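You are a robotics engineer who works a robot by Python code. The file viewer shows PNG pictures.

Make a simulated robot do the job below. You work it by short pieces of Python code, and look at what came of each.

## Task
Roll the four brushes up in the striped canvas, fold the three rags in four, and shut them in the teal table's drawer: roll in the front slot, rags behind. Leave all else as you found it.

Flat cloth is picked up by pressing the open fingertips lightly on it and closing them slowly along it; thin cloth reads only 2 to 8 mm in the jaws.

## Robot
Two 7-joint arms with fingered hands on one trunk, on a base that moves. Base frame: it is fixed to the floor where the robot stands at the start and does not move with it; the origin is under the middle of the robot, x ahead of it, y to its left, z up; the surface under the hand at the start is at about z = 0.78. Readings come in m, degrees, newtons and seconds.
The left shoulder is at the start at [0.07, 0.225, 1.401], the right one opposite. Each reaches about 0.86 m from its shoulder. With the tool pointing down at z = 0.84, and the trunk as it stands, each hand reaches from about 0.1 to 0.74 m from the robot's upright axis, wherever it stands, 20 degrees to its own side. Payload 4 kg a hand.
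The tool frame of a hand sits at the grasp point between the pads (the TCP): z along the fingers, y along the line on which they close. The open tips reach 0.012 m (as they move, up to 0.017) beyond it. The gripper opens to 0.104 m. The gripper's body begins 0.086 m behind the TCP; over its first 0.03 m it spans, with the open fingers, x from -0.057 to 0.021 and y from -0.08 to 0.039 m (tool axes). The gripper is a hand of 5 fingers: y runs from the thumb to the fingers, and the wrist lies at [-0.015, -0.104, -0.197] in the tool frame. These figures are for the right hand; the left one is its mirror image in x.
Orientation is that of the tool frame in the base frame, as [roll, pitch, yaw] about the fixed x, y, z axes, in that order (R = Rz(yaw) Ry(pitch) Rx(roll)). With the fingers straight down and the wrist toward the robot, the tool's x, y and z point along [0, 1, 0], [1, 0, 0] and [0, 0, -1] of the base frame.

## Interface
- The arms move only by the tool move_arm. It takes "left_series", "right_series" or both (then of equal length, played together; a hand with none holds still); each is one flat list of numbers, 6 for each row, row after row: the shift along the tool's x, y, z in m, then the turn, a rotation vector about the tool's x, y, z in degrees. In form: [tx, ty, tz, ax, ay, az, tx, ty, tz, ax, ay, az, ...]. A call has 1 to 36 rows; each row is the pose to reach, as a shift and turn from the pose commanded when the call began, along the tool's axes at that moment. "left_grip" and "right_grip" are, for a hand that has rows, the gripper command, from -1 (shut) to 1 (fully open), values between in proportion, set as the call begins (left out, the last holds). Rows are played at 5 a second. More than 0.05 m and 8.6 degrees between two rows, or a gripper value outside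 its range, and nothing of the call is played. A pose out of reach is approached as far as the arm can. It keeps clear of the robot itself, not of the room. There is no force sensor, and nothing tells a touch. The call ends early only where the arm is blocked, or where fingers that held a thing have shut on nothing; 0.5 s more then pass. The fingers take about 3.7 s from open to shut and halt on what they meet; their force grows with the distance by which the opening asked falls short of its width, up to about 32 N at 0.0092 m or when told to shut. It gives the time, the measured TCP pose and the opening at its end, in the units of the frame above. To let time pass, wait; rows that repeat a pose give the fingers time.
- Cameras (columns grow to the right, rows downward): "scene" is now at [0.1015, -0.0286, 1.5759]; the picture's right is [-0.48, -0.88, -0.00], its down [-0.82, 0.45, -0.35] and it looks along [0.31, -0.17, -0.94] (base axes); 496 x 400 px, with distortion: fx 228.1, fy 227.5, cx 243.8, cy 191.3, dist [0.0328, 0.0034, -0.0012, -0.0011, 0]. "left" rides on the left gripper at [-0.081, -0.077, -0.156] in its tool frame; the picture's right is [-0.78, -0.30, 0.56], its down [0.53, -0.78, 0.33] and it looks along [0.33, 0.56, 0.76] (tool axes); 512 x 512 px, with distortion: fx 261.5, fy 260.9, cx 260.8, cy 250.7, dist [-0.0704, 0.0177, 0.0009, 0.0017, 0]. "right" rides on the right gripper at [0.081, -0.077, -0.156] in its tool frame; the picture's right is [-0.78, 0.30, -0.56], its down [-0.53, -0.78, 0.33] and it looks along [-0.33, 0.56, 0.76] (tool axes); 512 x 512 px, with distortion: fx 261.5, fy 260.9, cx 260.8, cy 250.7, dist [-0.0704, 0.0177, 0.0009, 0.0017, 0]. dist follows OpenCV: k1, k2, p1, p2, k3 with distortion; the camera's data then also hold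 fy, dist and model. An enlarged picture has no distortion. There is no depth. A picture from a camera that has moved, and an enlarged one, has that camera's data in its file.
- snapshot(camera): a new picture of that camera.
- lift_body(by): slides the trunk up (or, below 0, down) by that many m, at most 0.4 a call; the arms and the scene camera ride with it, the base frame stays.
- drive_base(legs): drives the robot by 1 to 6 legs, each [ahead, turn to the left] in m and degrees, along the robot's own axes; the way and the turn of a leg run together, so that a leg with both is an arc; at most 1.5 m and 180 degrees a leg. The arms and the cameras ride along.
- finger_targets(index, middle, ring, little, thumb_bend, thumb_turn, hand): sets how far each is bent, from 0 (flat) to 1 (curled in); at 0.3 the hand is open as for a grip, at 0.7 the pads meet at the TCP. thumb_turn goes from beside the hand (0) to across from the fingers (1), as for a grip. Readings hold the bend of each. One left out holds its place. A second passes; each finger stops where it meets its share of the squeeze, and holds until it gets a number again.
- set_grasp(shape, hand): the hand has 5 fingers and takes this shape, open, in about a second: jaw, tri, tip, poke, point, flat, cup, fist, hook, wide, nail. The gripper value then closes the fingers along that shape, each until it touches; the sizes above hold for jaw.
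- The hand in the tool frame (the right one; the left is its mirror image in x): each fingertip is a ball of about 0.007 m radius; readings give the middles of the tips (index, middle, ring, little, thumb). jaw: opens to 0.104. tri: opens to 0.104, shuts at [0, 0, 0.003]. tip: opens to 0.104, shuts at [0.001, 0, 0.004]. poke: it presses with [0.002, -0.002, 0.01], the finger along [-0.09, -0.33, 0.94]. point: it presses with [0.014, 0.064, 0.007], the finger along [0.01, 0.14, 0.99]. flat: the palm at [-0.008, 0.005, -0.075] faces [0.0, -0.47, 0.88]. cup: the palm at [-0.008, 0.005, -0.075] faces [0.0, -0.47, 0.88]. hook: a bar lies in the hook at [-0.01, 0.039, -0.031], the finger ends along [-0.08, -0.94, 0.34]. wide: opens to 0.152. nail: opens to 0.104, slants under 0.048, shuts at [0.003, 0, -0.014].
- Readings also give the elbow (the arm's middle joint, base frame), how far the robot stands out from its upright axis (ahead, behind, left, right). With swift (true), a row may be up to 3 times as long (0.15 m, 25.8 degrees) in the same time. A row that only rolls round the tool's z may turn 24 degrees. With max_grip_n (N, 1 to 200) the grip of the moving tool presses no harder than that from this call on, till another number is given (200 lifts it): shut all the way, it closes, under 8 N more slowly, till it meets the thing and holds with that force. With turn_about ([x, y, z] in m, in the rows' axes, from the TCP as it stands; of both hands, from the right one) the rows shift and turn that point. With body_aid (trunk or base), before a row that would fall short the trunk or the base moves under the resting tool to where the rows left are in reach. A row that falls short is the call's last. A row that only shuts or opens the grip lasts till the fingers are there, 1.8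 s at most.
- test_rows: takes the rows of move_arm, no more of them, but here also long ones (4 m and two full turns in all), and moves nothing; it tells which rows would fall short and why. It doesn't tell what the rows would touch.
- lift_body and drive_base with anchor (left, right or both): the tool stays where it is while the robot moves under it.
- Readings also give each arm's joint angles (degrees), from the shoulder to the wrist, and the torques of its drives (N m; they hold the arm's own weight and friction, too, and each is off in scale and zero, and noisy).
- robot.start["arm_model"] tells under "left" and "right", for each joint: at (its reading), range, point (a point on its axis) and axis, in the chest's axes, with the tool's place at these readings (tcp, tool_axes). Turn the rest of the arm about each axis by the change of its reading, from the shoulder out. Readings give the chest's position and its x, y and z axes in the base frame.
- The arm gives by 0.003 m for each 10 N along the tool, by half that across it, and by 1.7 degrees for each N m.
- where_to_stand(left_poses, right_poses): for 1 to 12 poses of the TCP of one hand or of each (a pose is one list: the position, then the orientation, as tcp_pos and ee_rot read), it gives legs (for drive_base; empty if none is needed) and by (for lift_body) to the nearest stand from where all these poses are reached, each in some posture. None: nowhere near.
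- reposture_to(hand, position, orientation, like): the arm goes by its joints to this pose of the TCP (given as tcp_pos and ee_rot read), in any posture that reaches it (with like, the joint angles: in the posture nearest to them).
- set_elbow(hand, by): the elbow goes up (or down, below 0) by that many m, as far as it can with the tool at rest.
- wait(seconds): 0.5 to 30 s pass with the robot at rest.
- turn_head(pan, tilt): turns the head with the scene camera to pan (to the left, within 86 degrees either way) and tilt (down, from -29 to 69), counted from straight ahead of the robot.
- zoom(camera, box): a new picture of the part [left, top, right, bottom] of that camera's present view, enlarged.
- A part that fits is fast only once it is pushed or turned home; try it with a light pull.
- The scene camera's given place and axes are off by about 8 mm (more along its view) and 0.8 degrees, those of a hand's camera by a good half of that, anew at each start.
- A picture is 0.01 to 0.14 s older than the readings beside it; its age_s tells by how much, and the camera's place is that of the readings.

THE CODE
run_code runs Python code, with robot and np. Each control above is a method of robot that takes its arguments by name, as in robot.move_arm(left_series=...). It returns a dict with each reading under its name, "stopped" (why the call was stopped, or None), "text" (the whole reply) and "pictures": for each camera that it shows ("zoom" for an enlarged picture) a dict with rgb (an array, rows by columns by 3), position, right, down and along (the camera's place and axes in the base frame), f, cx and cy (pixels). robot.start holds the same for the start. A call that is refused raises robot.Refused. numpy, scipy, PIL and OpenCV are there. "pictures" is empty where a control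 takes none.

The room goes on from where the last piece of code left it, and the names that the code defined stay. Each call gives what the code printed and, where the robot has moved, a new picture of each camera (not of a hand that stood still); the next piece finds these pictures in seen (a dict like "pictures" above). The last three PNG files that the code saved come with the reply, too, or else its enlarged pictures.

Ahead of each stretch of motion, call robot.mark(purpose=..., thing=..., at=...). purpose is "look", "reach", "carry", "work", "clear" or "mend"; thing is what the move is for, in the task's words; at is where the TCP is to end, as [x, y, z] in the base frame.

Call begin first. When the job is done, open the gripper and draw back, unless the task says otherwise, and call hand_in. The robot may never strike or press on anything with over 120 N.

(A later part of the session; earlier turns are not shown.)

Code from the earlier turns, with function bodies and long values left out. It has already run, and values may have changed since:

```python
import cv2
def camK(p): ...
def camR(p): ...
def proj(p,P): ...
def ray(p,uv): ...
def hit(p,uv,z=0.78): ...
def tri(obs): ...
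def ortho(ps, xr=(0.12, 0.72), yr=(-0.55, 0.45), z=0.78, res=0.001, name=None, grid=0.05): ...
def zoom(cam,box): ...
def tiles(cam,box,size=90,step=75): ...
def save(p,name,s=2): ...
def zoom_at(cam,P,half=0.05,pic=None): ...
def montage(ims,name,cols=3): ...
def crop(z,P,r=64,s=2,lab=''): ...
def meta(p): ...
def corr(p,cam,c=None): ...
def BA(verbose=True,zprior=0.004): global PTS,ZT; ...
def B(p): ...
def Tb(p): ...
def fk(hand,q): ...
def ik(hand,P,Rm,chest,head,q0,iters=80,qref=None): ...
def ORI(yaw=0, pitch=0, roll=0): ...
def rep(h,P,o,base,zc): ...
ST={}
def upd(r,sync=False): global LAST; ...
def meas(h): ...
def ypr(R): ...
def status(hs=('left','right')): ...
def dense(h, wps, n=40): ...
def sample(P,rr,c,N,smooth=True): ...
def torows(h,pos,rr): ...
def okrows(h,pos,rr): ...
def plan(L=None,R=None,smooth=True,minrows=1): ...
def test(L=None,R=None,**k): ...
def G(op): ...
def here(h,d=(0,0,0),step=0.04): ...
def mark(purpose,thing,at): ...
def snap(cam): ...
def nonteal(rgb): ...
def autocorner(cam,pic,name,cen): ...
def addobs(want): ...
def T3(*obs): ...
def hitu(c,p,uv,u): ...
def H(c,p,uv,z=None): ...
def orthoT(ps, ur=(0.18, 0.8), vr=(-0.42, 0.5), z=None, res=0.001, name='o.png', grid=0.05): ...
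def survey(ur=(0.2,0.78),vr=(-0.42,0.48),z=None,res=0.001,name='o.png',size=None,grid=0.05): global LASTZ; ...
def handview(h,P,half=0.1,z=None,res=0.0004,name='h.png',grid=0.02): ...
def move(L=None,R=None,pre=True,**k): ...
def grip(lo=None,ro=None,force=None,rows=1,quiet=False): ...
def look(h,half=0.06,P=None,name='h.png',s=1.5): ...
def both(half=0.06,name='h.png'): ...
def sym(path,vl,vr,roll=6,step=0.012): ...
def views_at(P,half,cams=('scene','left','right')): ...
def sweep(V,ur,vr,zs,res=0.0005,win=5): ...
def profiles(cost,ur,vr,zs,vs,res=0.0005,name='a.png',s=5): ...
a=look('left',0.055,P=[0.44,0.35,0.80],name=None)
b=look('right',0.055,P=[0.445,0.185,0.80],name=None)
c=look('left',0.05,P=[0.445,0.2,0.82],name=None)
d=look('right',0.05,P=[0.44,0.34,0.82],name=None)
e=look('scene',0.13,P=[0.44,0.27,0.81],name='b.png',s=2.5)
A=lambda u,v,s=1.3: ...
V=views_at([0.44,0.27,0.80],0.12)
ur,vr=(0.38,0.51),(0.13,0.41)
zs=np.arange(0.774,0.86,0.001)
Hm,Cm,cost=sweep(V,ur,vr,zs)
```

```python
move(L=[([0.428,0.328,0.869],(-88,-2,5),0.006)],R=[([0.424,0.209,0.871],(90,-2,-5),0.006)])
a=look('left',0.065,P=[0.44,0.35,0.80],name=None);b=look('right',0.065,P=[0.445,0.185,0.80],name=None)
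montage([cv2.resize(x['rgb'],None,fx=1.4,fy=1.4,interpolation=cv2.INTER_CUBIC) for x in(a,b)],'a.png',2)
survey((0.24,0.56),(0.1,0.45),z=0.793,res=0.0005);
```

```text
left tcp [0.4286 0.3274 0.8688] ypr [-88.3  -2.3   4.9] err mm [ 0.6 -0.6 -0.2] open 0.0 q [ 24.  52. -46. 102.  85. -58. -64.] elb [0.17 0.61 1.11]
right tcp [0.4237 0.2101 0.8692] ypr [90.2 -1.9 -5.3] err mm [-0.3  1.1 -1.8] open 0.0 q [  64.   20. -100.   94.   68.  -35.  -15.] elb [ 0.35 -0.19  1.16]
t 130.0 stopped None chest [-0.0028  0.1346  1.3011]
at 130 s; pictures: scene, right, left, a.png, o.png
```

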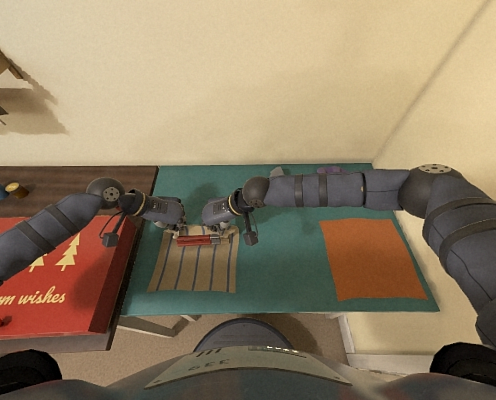

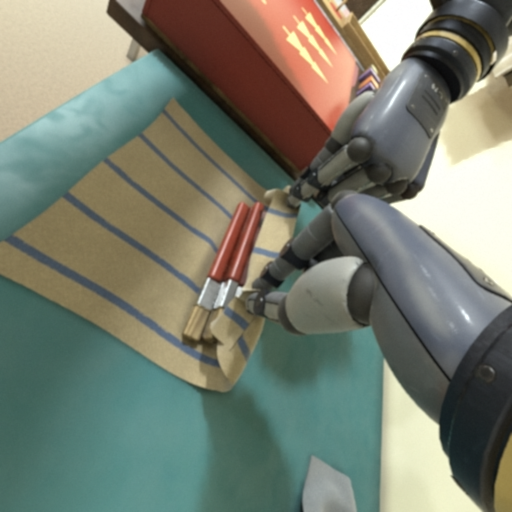

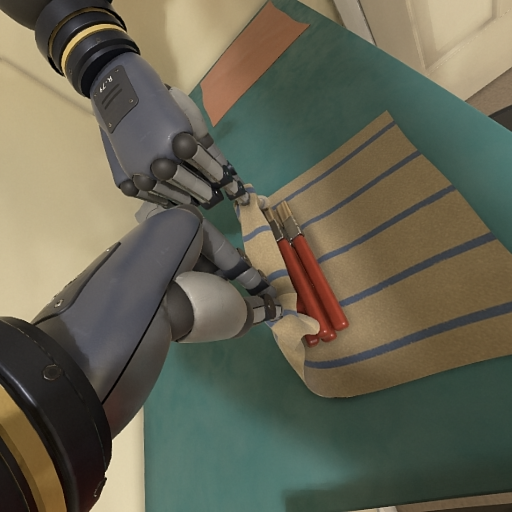

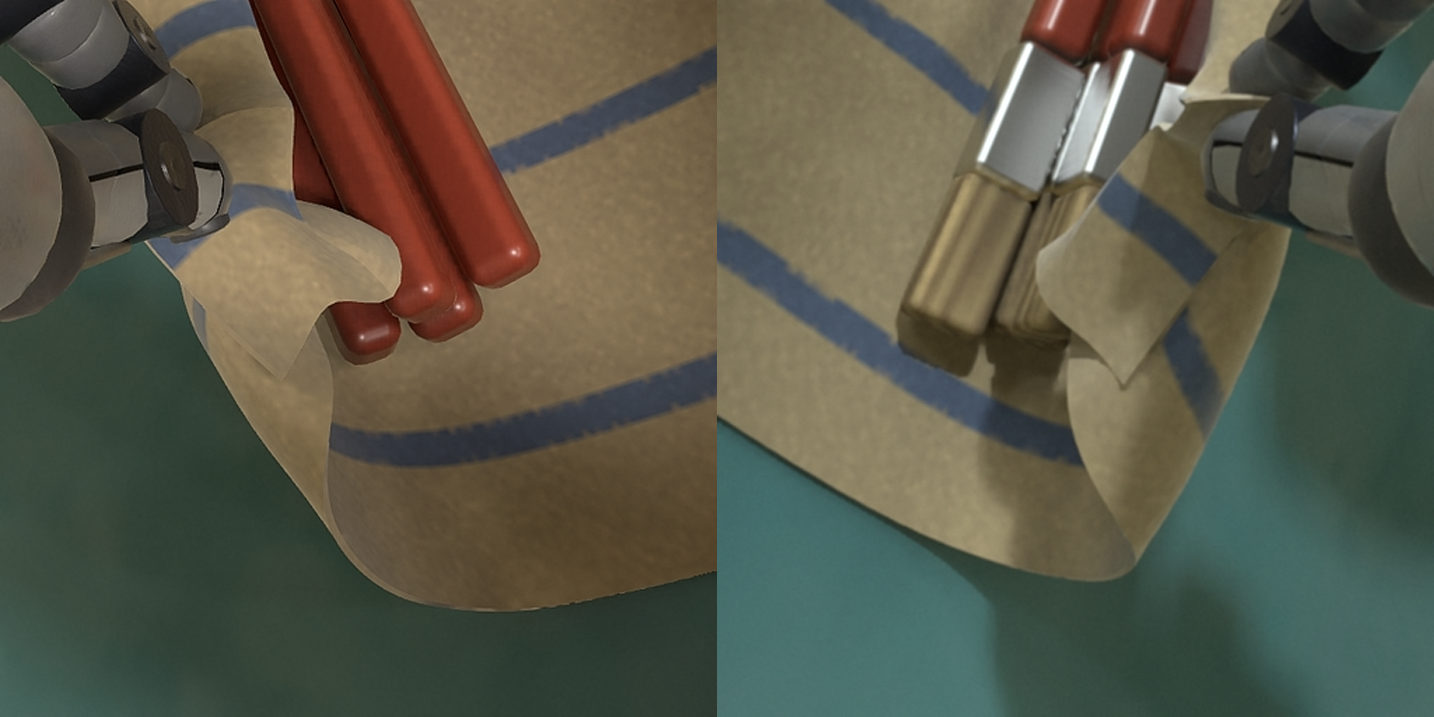

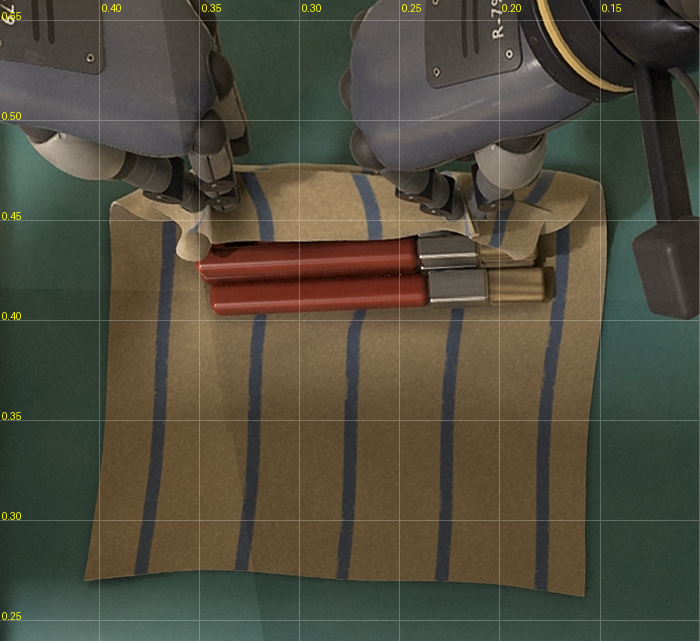

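```python
move(L=[([0.408,0.328,0.854],(-89,-2,12),0.012),([0.391,0.328,0.825],(-89,-2,18),0.01),([0.388,0.328,0.799],(-89,-2,20),0.008)],
     R=[([0.409,0.209,0.856],(90,-2,-12),0.012),([0.394,0.209,0.827],(90,-2,-18),0.01),([0.392,0.209,0.8005],(90,-2,-20),0.008)])
both(0.1);survey((0.24,0.56),(0.1,0.45),z=0.80,res=0.0005);
```

```text
left tcp [0.3881 0.3267 0.7988] ypr [-89.1  -2.1  19.9] err mm [ 0.1 -1.3 -0.2] open 0.0 q [  8.  55. -48. 105.  74. -34. -73.] elb [0.11 0.62 1.1 ]
right tcp [0.3913 0.2095 0.7988] ypr [ 90.1  -1.9 -20.2] err mm [-0.7  0.5 -1.7] open 0.0 q [ 47.  21. -98.  96.  24. -34.   2.] elb [ 0.29 -0.19  1.08]
t 132.5 stopped None chest [-0.0032  0.1346  1.3014]
at 132 s; pictures: scene, right, left, h.png, o.png
```

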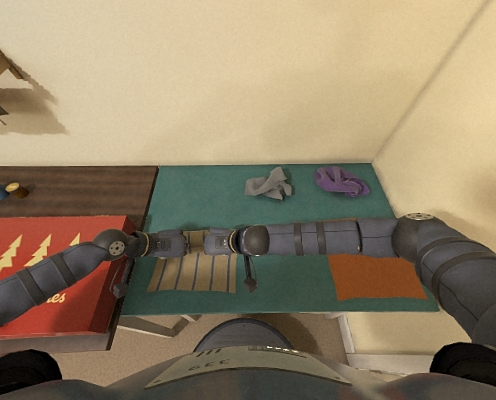

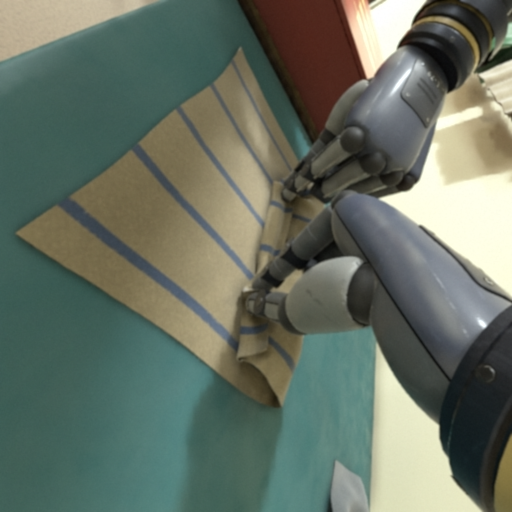

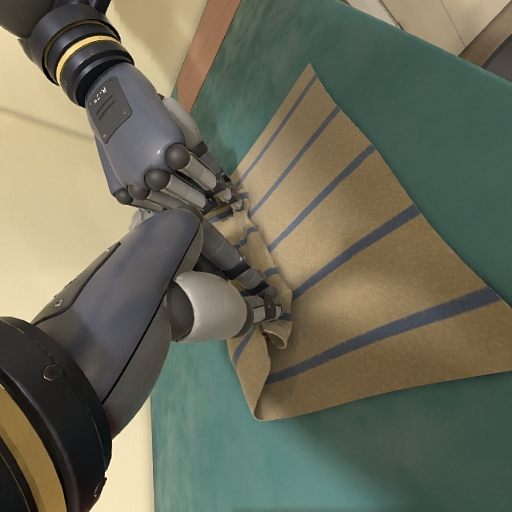

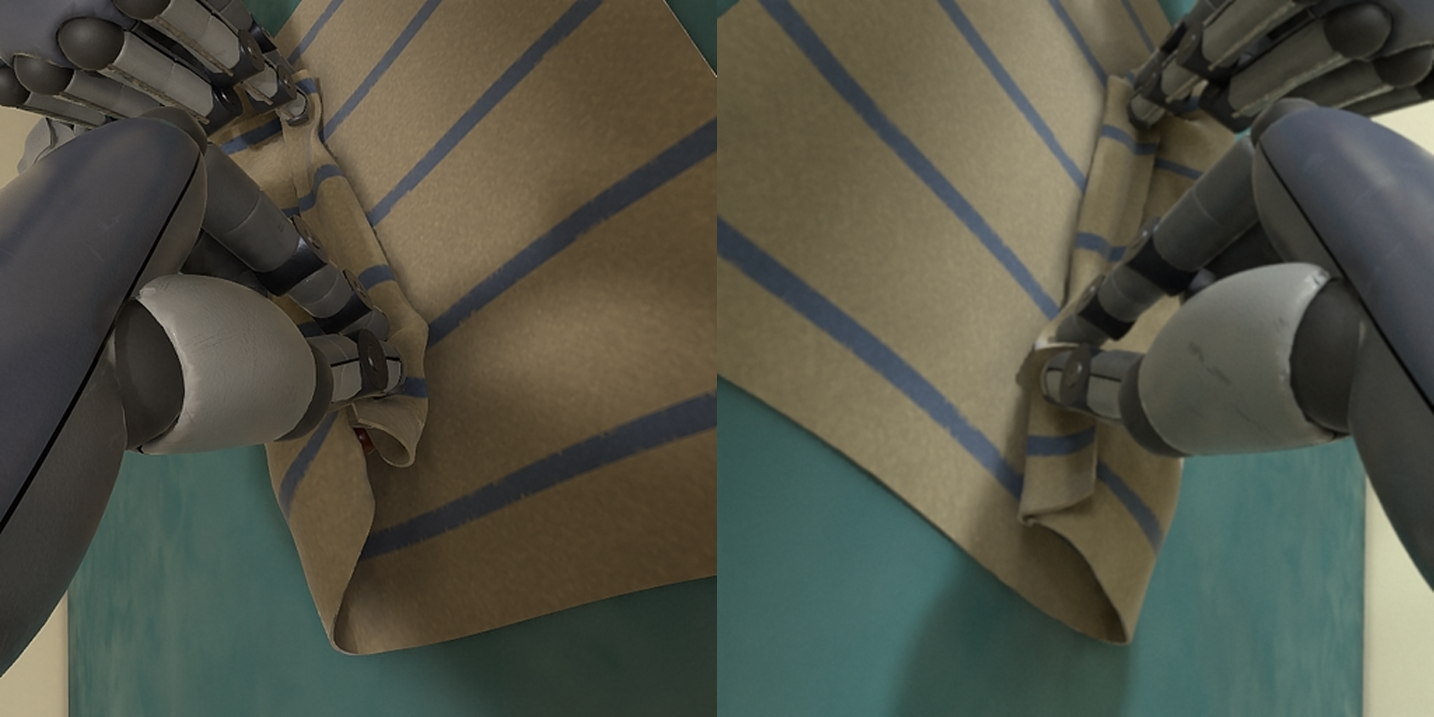

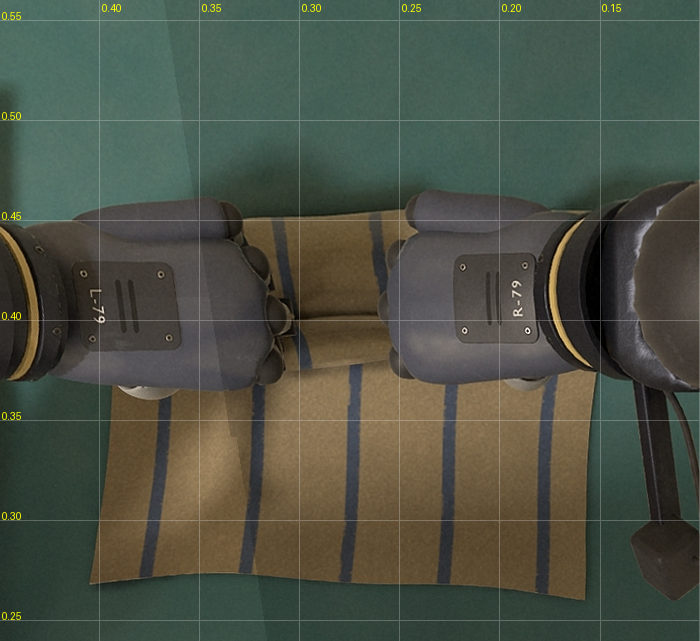

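```python
move(L=[here('left',(0,0.004,-0.0025),0.003),here('left',(0,0.017,-0.0025),0.003)],R=[here('right',(0,-0.004,-0.0025),0.003),here('right',(0,-0.017,-0.0025),0.003)],lo=0.036,ro=0.036)
mark('reach','near corners of the canvas',[0.277,0.185,0.791])
move(L=[here('left',(-0.004,0,0.025),0.015),([0.33,0.37,0.84],(-90,-2,15),0.03),([0.283,0.378,0.815],(-90,-2,12),0.025)],
     R=[here('right',(-0.004,0,0.025),0.015),([0.33,0.187,0.84],(90,-2,-15),0.03),([0.277,0.187,0.815],(90,-2,-12),0.025)])
both(0.13);survey((0.22,0.56),(0.1,0.45),z=0.782,res=0.0005);
```

```text
left tcp [0.3888 0.3442 0.7963] ypr [-89.2  -2.   19.8] err mm [ 0.8 -0.8 -0.2] open 0.0369 q [  8.  56. -47. 104.  78. -33. -78.] elb [0.11 0.63 1.11]
right tcp [0.3921 0.192  0.7963] ypr [ 90.1  -1.8 -20.2] err mm [ 0.1  0.  -1.7] open 0.0251 q [ 47.  24. -99.  97.  24. -33.   1.] elb [ 0.29 -0.21  1.09]
t 134.3 stopped None chest [-0.003   0.1345  1.3014]
left tcp [0.2834 0.3777 0.8142] ypr [-90.   -1.8  12.3] err mm [ 0.4 -0.3 -0.8] open 0.0369 q [ -4.  72. -48. 116.  85. -27. -78.] elb [0.07 0.67 1.18]
right tcp [0.2765 0.1866 0.8128] ypr [ 90.1  -1.7 -12.3] err mm [-0.5 -0.4 -2.2] open 0.0366 q [ 40.  28. -99. 113.  18. -44.   8.] elb [ 0.26 -0.23  1.07]
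t 136.3 stopped None chest [-0.003   0.1345  1.3016]
at 136 s; pictures: scene, right, left, h.png, o.png
```

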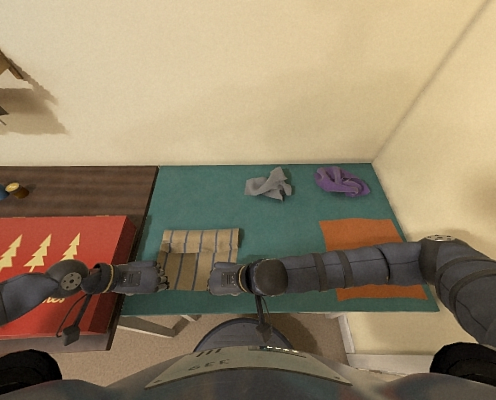

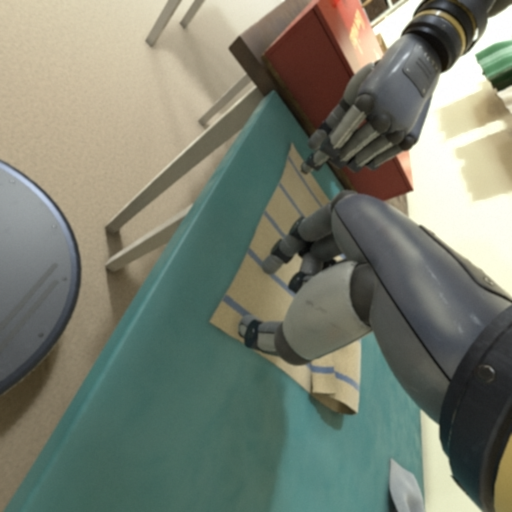

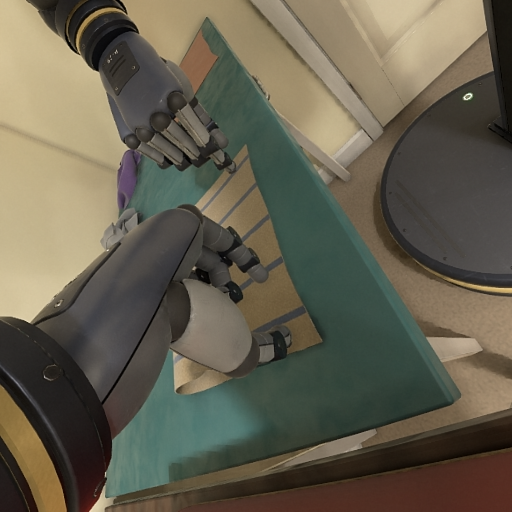

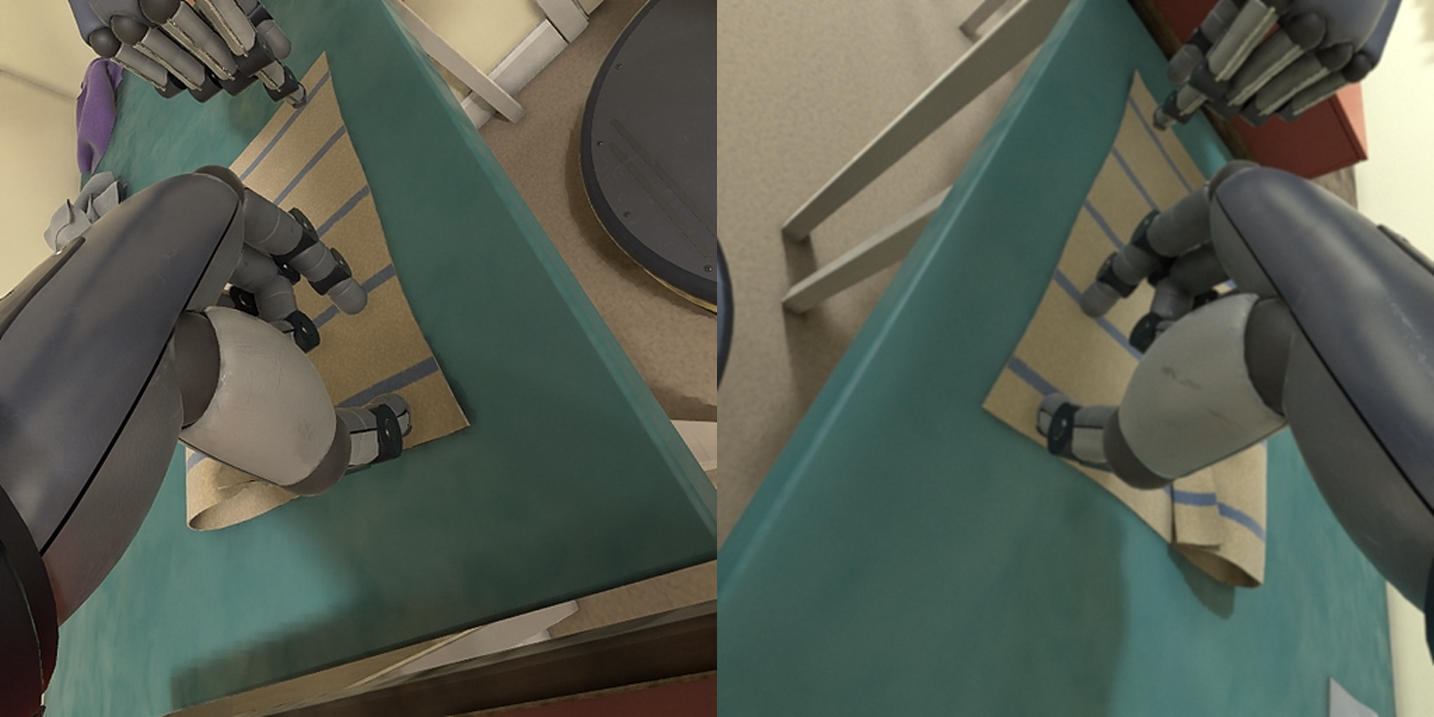

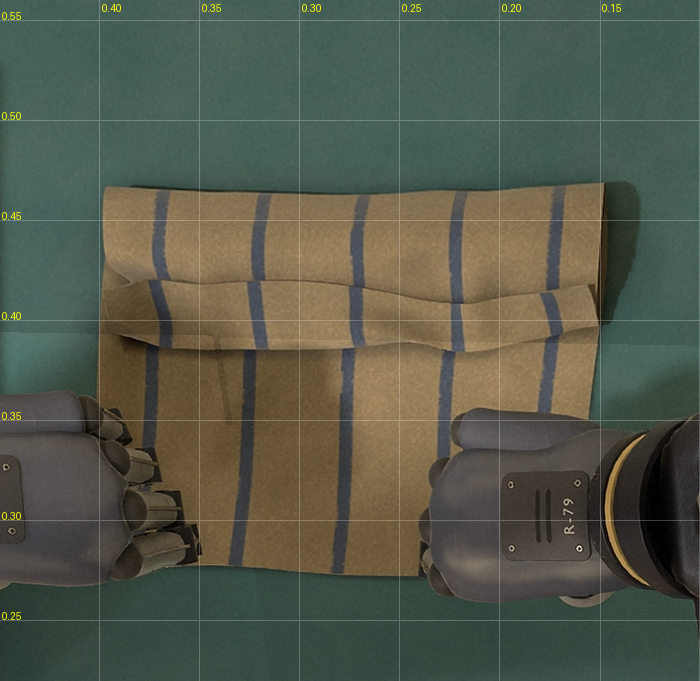

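```python
print(H('left',look('left',0.13,name=None),(468/1.4,426/1.4)),H('right',look('right',0.13,name=None),((982-717)/1.4,406/1.4)))
move(L=[([0.281,0.3765,0.7915],(-84.5,-1.5,12),0.01)],R=[([0.2725,0.188,0.7925],(83.5,-1.5,-12),0.01)])
move(L=[here('left',(0.0015,-0.015,0),0.003)],R=[here('right',(0.0017,0.015,0),0.003)],lo=0,ro=0,force=25)
print(ST['right_fingertips'],ST['left_fingertips'])
both(0.06)
```

```text
[[0.2713 0.4125 0.7817]] [[0.2648 0.1599 0.7817]]
left tcp [0.281  0.3761 0.7928] ypr [-84.3  -1.4  12.2] err mm [ 0.  -0.4  1.3] open 0.0372 q [ -6.  69. -48. 114.  77. -23. -69.] elb [0.07 0.66 1.17]
right tcp [0.2713 0.1874 0.7923] ypr [ 83.6  -1.1 -12.2] err mm [-1.2 -0.6 -0.2] open 0.0369 q [ 34.  27. -96. 111.  10. -46.  14.] elb [ 0.23 -0.22  1.05]
t 137.5 stopped None chest [-0.0042  0.1341  1.3018]
left tcp [0.2824 0.3618 0.7937] ypr [-84.3  -1.3  12.4] err mm [-0.1  0.3  2.2] open 0.0 q [ -6.  67. -47. 115.  70. -24. -64.] elb [0.07 0.66 1.16]
right tcp [0.2729 0.2022 0.7933] ypr [ 83.5  -1.3 -12.3] err mm [-1.3 -0.8  0.8] open 0.0 q [ 33.  24. -96. 109.  10. -47.  14.] elb [ 0.23 -0.21  1.04]
t 139.3 stopped None chest [-0.0045  0.134   1.3016]
[[0.0018, 0.0027, 0.0035], [-0.0088, -0.0041, -0.0468], [-0.025, -0.0062, -0.0564], [-0.0362, -0.0083, -0.0623], [-0.0017, -0.0129, 0.0035]] [[-0.0024, 0.0046, 0.0041], [0.0087, -0.004, -0.0473], [0.0247, -0.0069, -0.0549], [0.037, -0.0081, -0.0625], [0.0016, -0.0107, 0.0047]]
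at 139 s; pictures: scene, right, left, h.png
```

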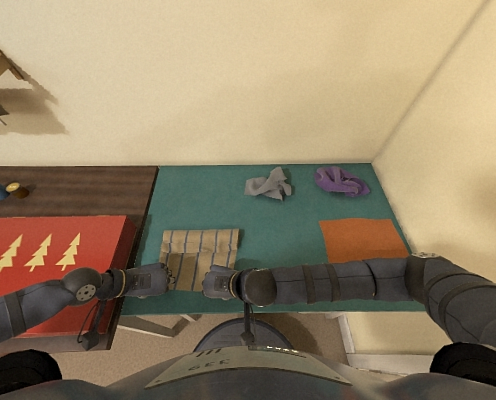

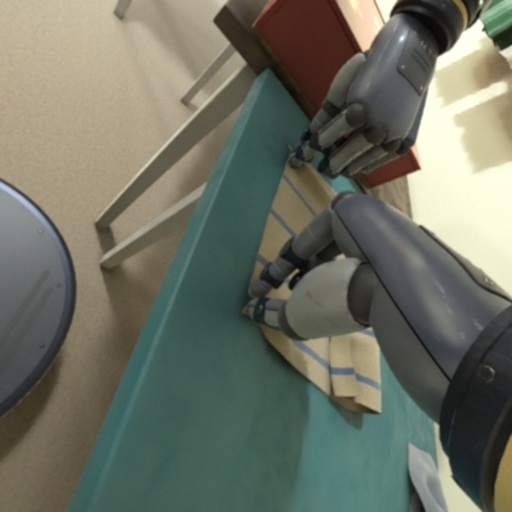

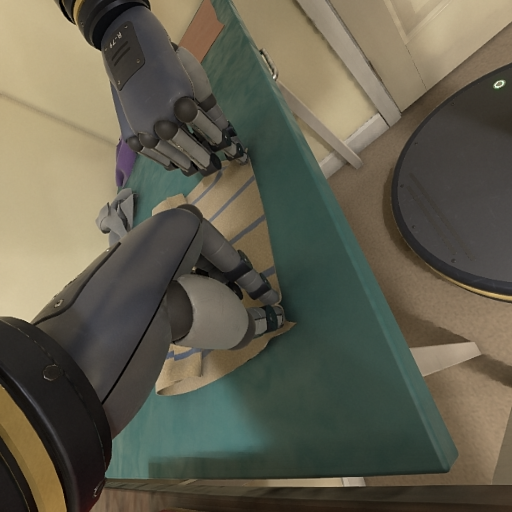

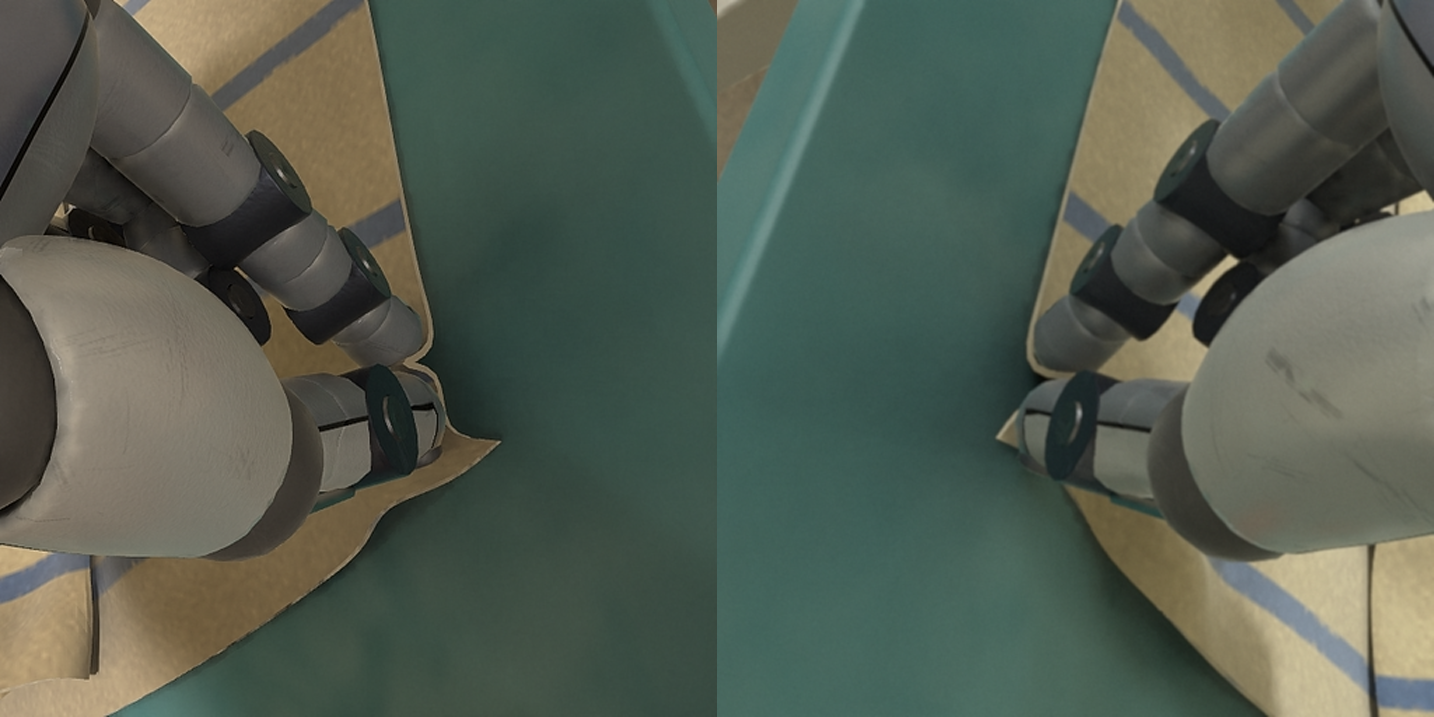

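```python
mark('work','wind the canvas round the brushes',[0.495,0.202,0.797])
def ang(a,r,c=(0.405,0.79)): return c[0]-r*np.cos(np.radians(a)),c[1]+r*np.sin(np.radians(a))
Lw=[];Rw=[]
for a,ln,yw in((15,12,85),(40,8,87),(70,0,89),(100,-8,90)):
    u,z=ang(a,0.119);Lw.append(([u,0.362,z],(-yw,-2,ln),0.02))
    u,z=ang(a,0.131,(0.409,0.79));Rw.append(([u,0.202,z],(yw,-2,-ln),0.02))
move(L=Lw,R=Rw)
both(0.13);survey((0.3,0.56),(0.1,0.45),z=0.80,res=0.0005);
```

```text
left tcp [0.426  0.3618 0.9074] ypr [-90.   -1.9  -7.8] err mm [ 0.4 -0.2  0.2] open 0.0 q [ 31.  52. -44.  95.  96. -75. -64.] elb [0.19 0.61 1.12]
right tcp [0.4306 0.2027 0.9176] ypr [90.1 -1.8  7.9] err mm [-1.2  0.7 -1.4] open 0.0 q [ 64.  20. -88.  89.  90. -49. -29.] elb [ 0.35 -0.19  1.16]
t 142.4 stopped None chest [-0.0032  0.1346  1.3008]
at 144 s; pictures: scene, right, left, h.png, o.png
```

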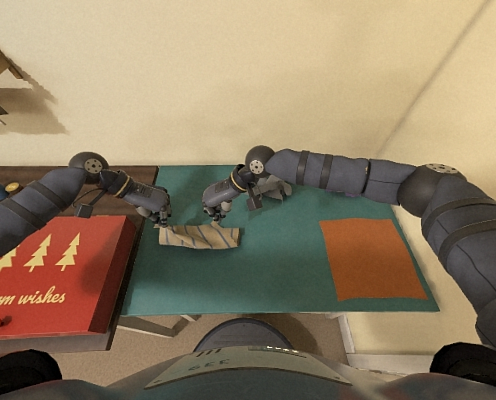

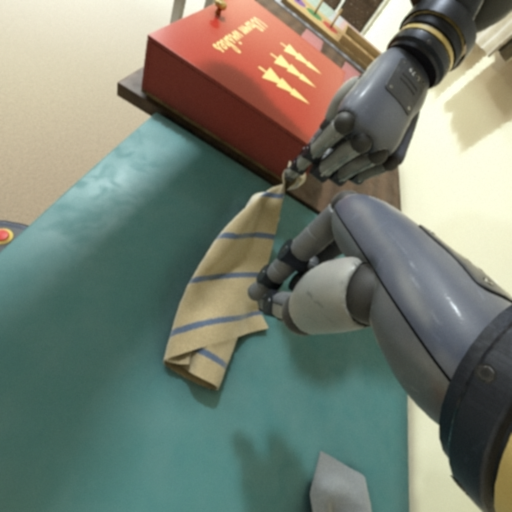

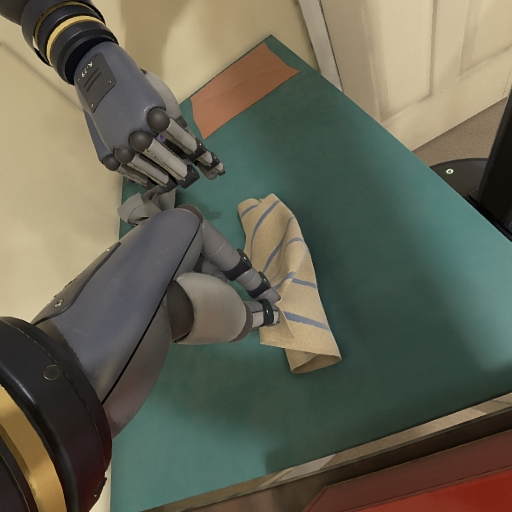

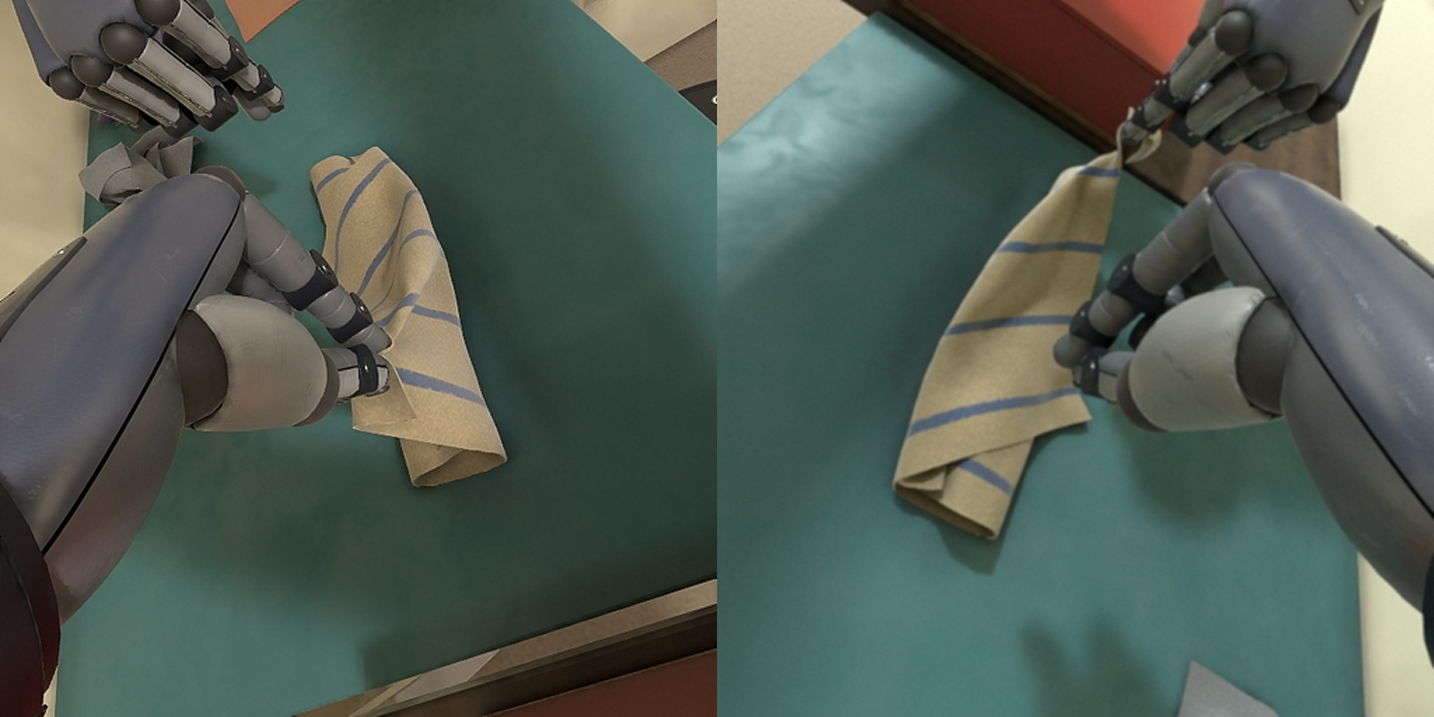

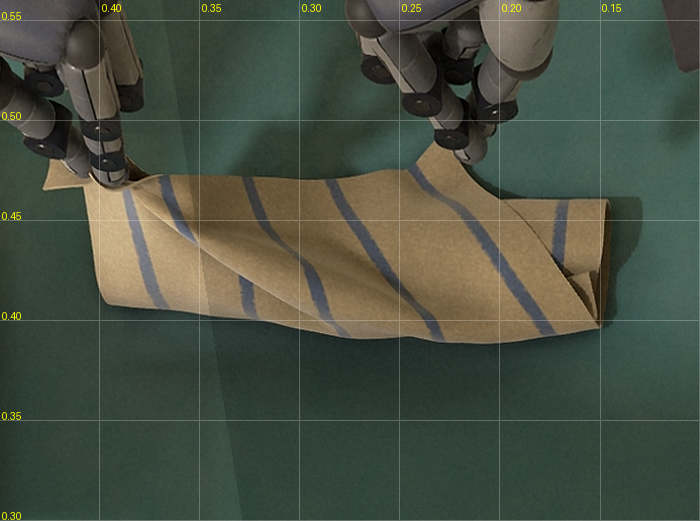

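```python
print(ST['right_fingertips'],ST['left_fingertips'])
mark('mend','slipped right corner of the canvas',[0.49,0.21,0.80])
move(L=[([0.468,0.362,0.878],(-90,-2,-14),0.018),([0.488,0.362,0.835],(-90,-2,-20),0.015),([0.488,0.362,0.803],(-90,-2,-20),0.01)],
     R=[([0.45,0.19,0.90],(85,-2,8),0.018),([0.465,0.18,0.875],(80,-2,6),0.015),([0.47,0.175,0.86],(75,-2,5),0.01)],ro=0.04)
both(0.13);survey((0.3,0.58),(0.1,0.45),z=0.785,res=0.0005);
```

```text
[[0.0039, -0.0023, 0.0022], [-0.0076, -0.0016, -0.0593], [-0.0244, -0.0045, -0.0662], [-0.0372, -0.0065, -0.0703], [-0.0061, -0.0028, 0.0023]] [[0.0, 0.0047, 0.0038], [0.0092, -0.0016, -0.0589], [0.0241, -0.0042, -0.0647], [0.037, -0.0057, -0.0703], [0.0027, -0.0064, 0.0034]]
left tcp [0.4886 0.3612 0.8026] ypr [-90.   -2.  -19.8] err mm [ 0.6 -0.8 -0.4] open 0.0 q [ 43.  28. -50.  45.  94. -86. -84.] elb [0.28 0.5  1.09]
right tcp [0.4696 0.1751 0.8587] ypr [75.1 -2.   4.5] err mm [-0.4  0.1 -1.3] open 0.0412 q [ 58.  23. -90.  85.  77. -39. -17.] elb [ 0.33 -0.2   1.14]
t 146.6 stopped None chest [-0.0031  0.1344  1.3008]
at 147 s; pictures: scene, right, left, h.png, o.png
```

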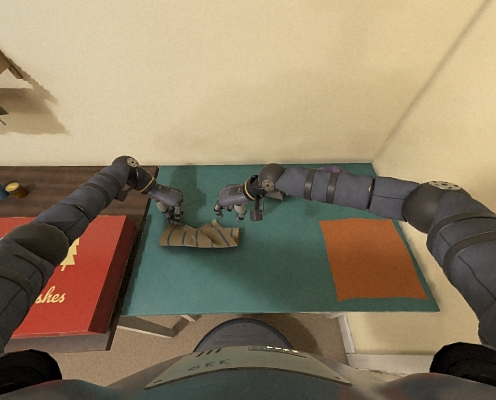

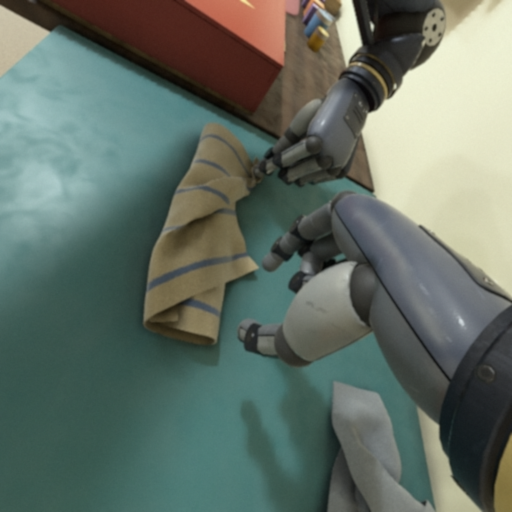

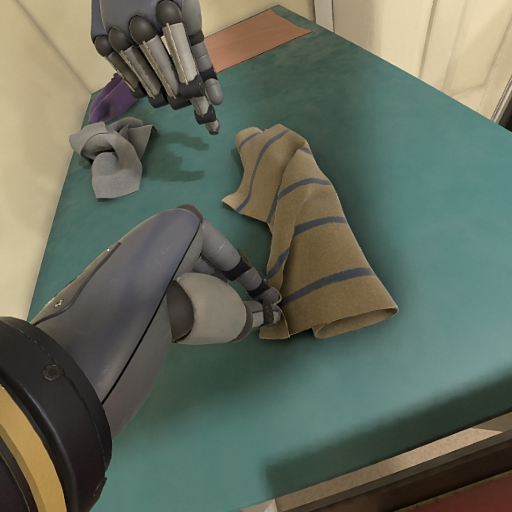

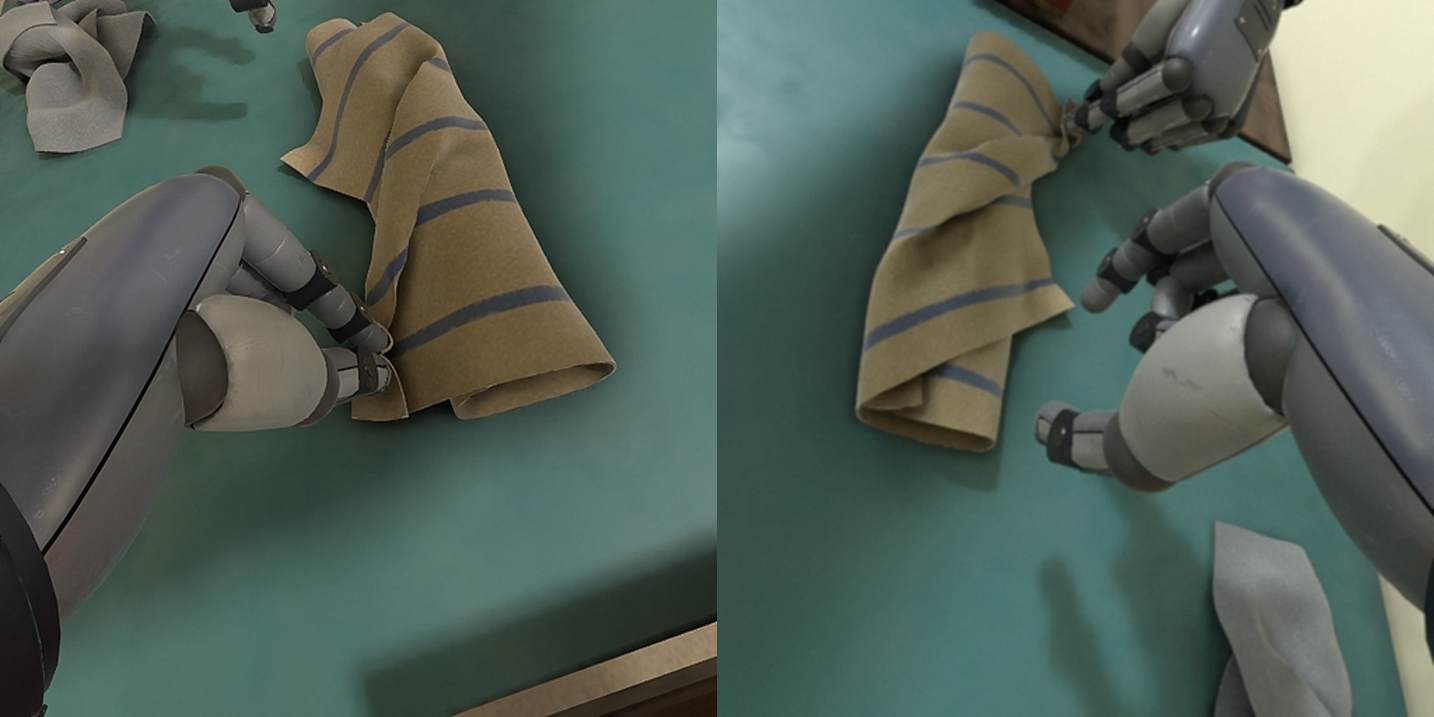

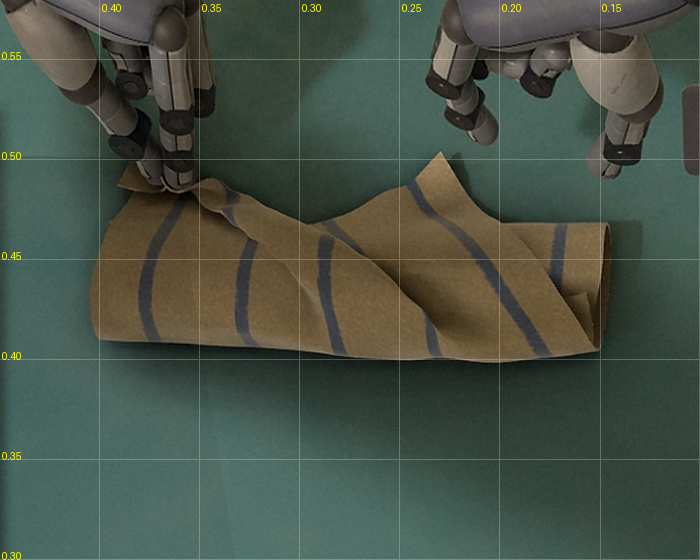

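```python
a=look('left',0.13,name=None);b=look('right',0.13,name=None)
print(T3(('left',a,(281/1.4,160/1.4)),('right',b,((1075-717)/1.4,305/1.4))))
def tipat(h,P,ori,k=0):
    # TCP (table frame) that puts fingertip k's centre at P
    return np.array(P)-Tb(ORI(*ori)@np.array(ST[h+'_fingertips'][k]))
o=(90,14,0)
move(R=[(tipat('right',[0.489,0.229,0.815],o),o,0.025),(tipat('right',[0.489,0.229,0.7885],o),o,0.008)])
move(R=[(tipat('right',[0.497,0.195,0.7885],o),o,0.01),(tipat('right',[0.497,0.163,0.7885],o),o,0.01)])
both(0.13);survey((0.3,0.58),(0.1,0.45),z=0.785,res=0.0005);
```

```text
(array([0.4999, 0.2301, 0.7931]), [0.0015, 0.0015])
right tcp [0.4887 0.205  0.7986] ypr [89.8 14.  -0.2] err mm [-0.1  0.7  0.1] open 0.0409 q [ 60.   4. -96.  60.  81. -49. -35.] elb [ 0.35 -0.09  1.14]
t 148.4 stopped None chest [-0.0033  0.1346  1.3017]
right tcp [0.4964 0.1405 0.7989] ypr [90.3 13.9 -0.3] err mm [-0.4  2.2  0.4] open 0.0422 q [ 61.  13. -96.  66.  83. -49. -40.] elb [ 0.35 -0.15  1.14]
t 150.5 stopped None chest [-0.0035  0.1347  1.3011]
at 150 s; pictures: scene, right, h.png, o.png
```

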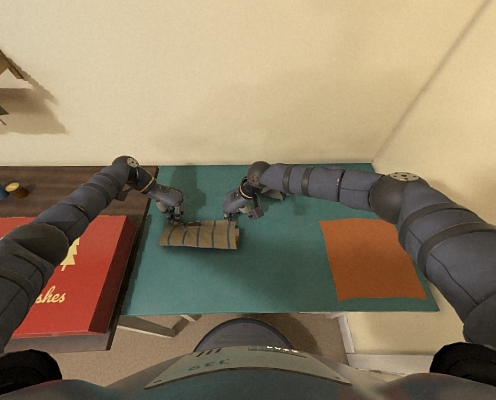

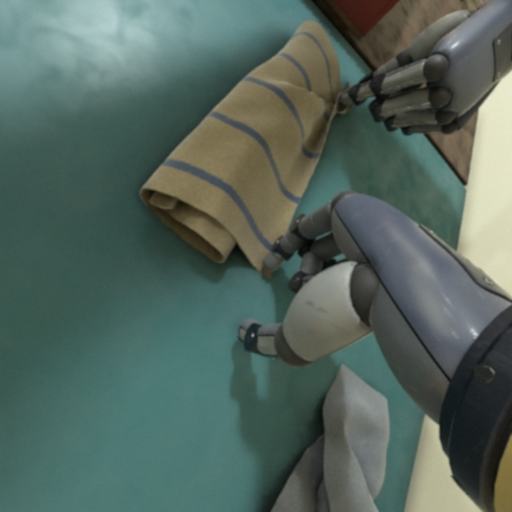

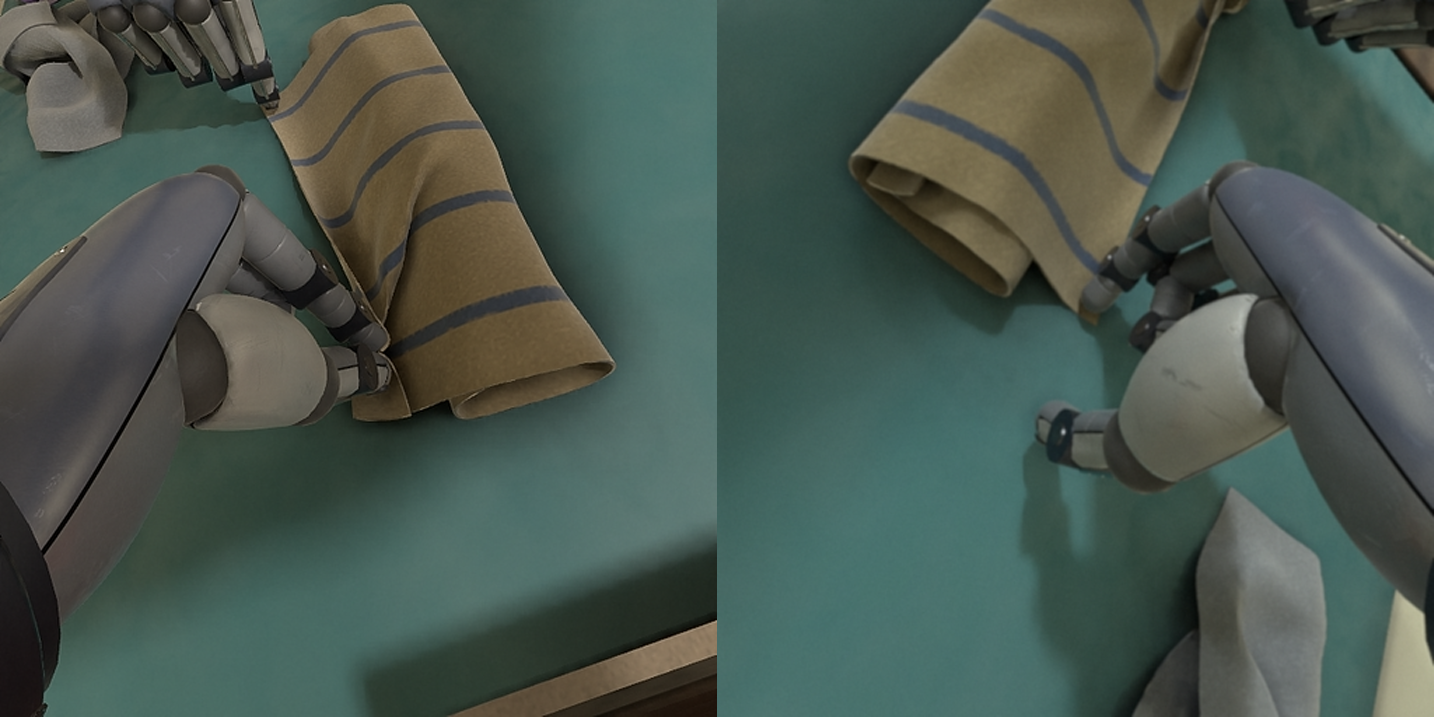

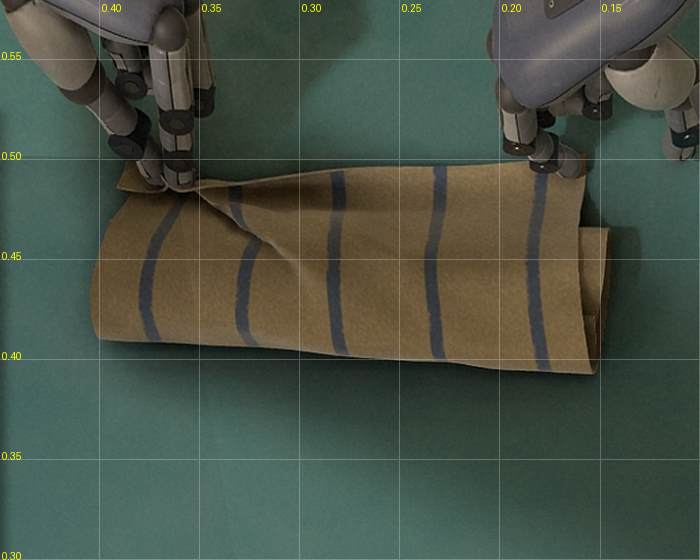

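```python
move(L=[([0.489,0.362,0.7935],(-90,-2,-18),0.006)],R=[here('right',(0.012,-0.002,0),0.006)],quiet=True)
move(L=[([0.503,0.378,0.7925],(-90,-2,-15),0.0035)],lo=0.032)
mark('reach','rolled canvas, to tuck its end under',[0.43,0.27,0.80])
move(L=[here('left',(0,0,0.025),0.015),([0.47,0.37,0.87],(-55,0,-12),0.03)],R=[here('right',(0,0,0.025),0.015),([0.47,0.165,0.87],(55,6,10),0.03)])
both(0.15);survey((0.3,0.58),(0.1,0.45),z=0.785,res=0.0005);
```

```text
left tcp [0.5034 0.3756 0.7942] ypr [-90.   -2.2 -15.1] err mm [ 0.4 -2.4  1.7] open 0.031 q [ 44.  28. -49.  42.  93. -83. -89.] elb [0.28 0.5  1.09]
t 153.8 stopped None chest [-0.0038  0.1341  1.3011]
left tcp [0.4707 0.3693 0.8695] ypr [-55.1  -0.1 -11.8] err mm [ 0.7 -0.7 -0.5] open 0.0316 q [ 26.  52. -43.  92.  87. -56. -36.] elb [0.18 0.61 1.12]
right tcp [0.4697 0.1653 0.8687] ypr [55.2  5.7  9.8] err mm [-0.3  0.3 -1.3] open 0.0418 q [ 61.  24. -92.  89.  64. -44.  17.] elb [ 0.34 -0.21  1.15]
t 156.0 stopped None chest [-0.0026  0.1345  1.3012]
at 156 s; pictures: scene, right, left, h.png, o.png
```

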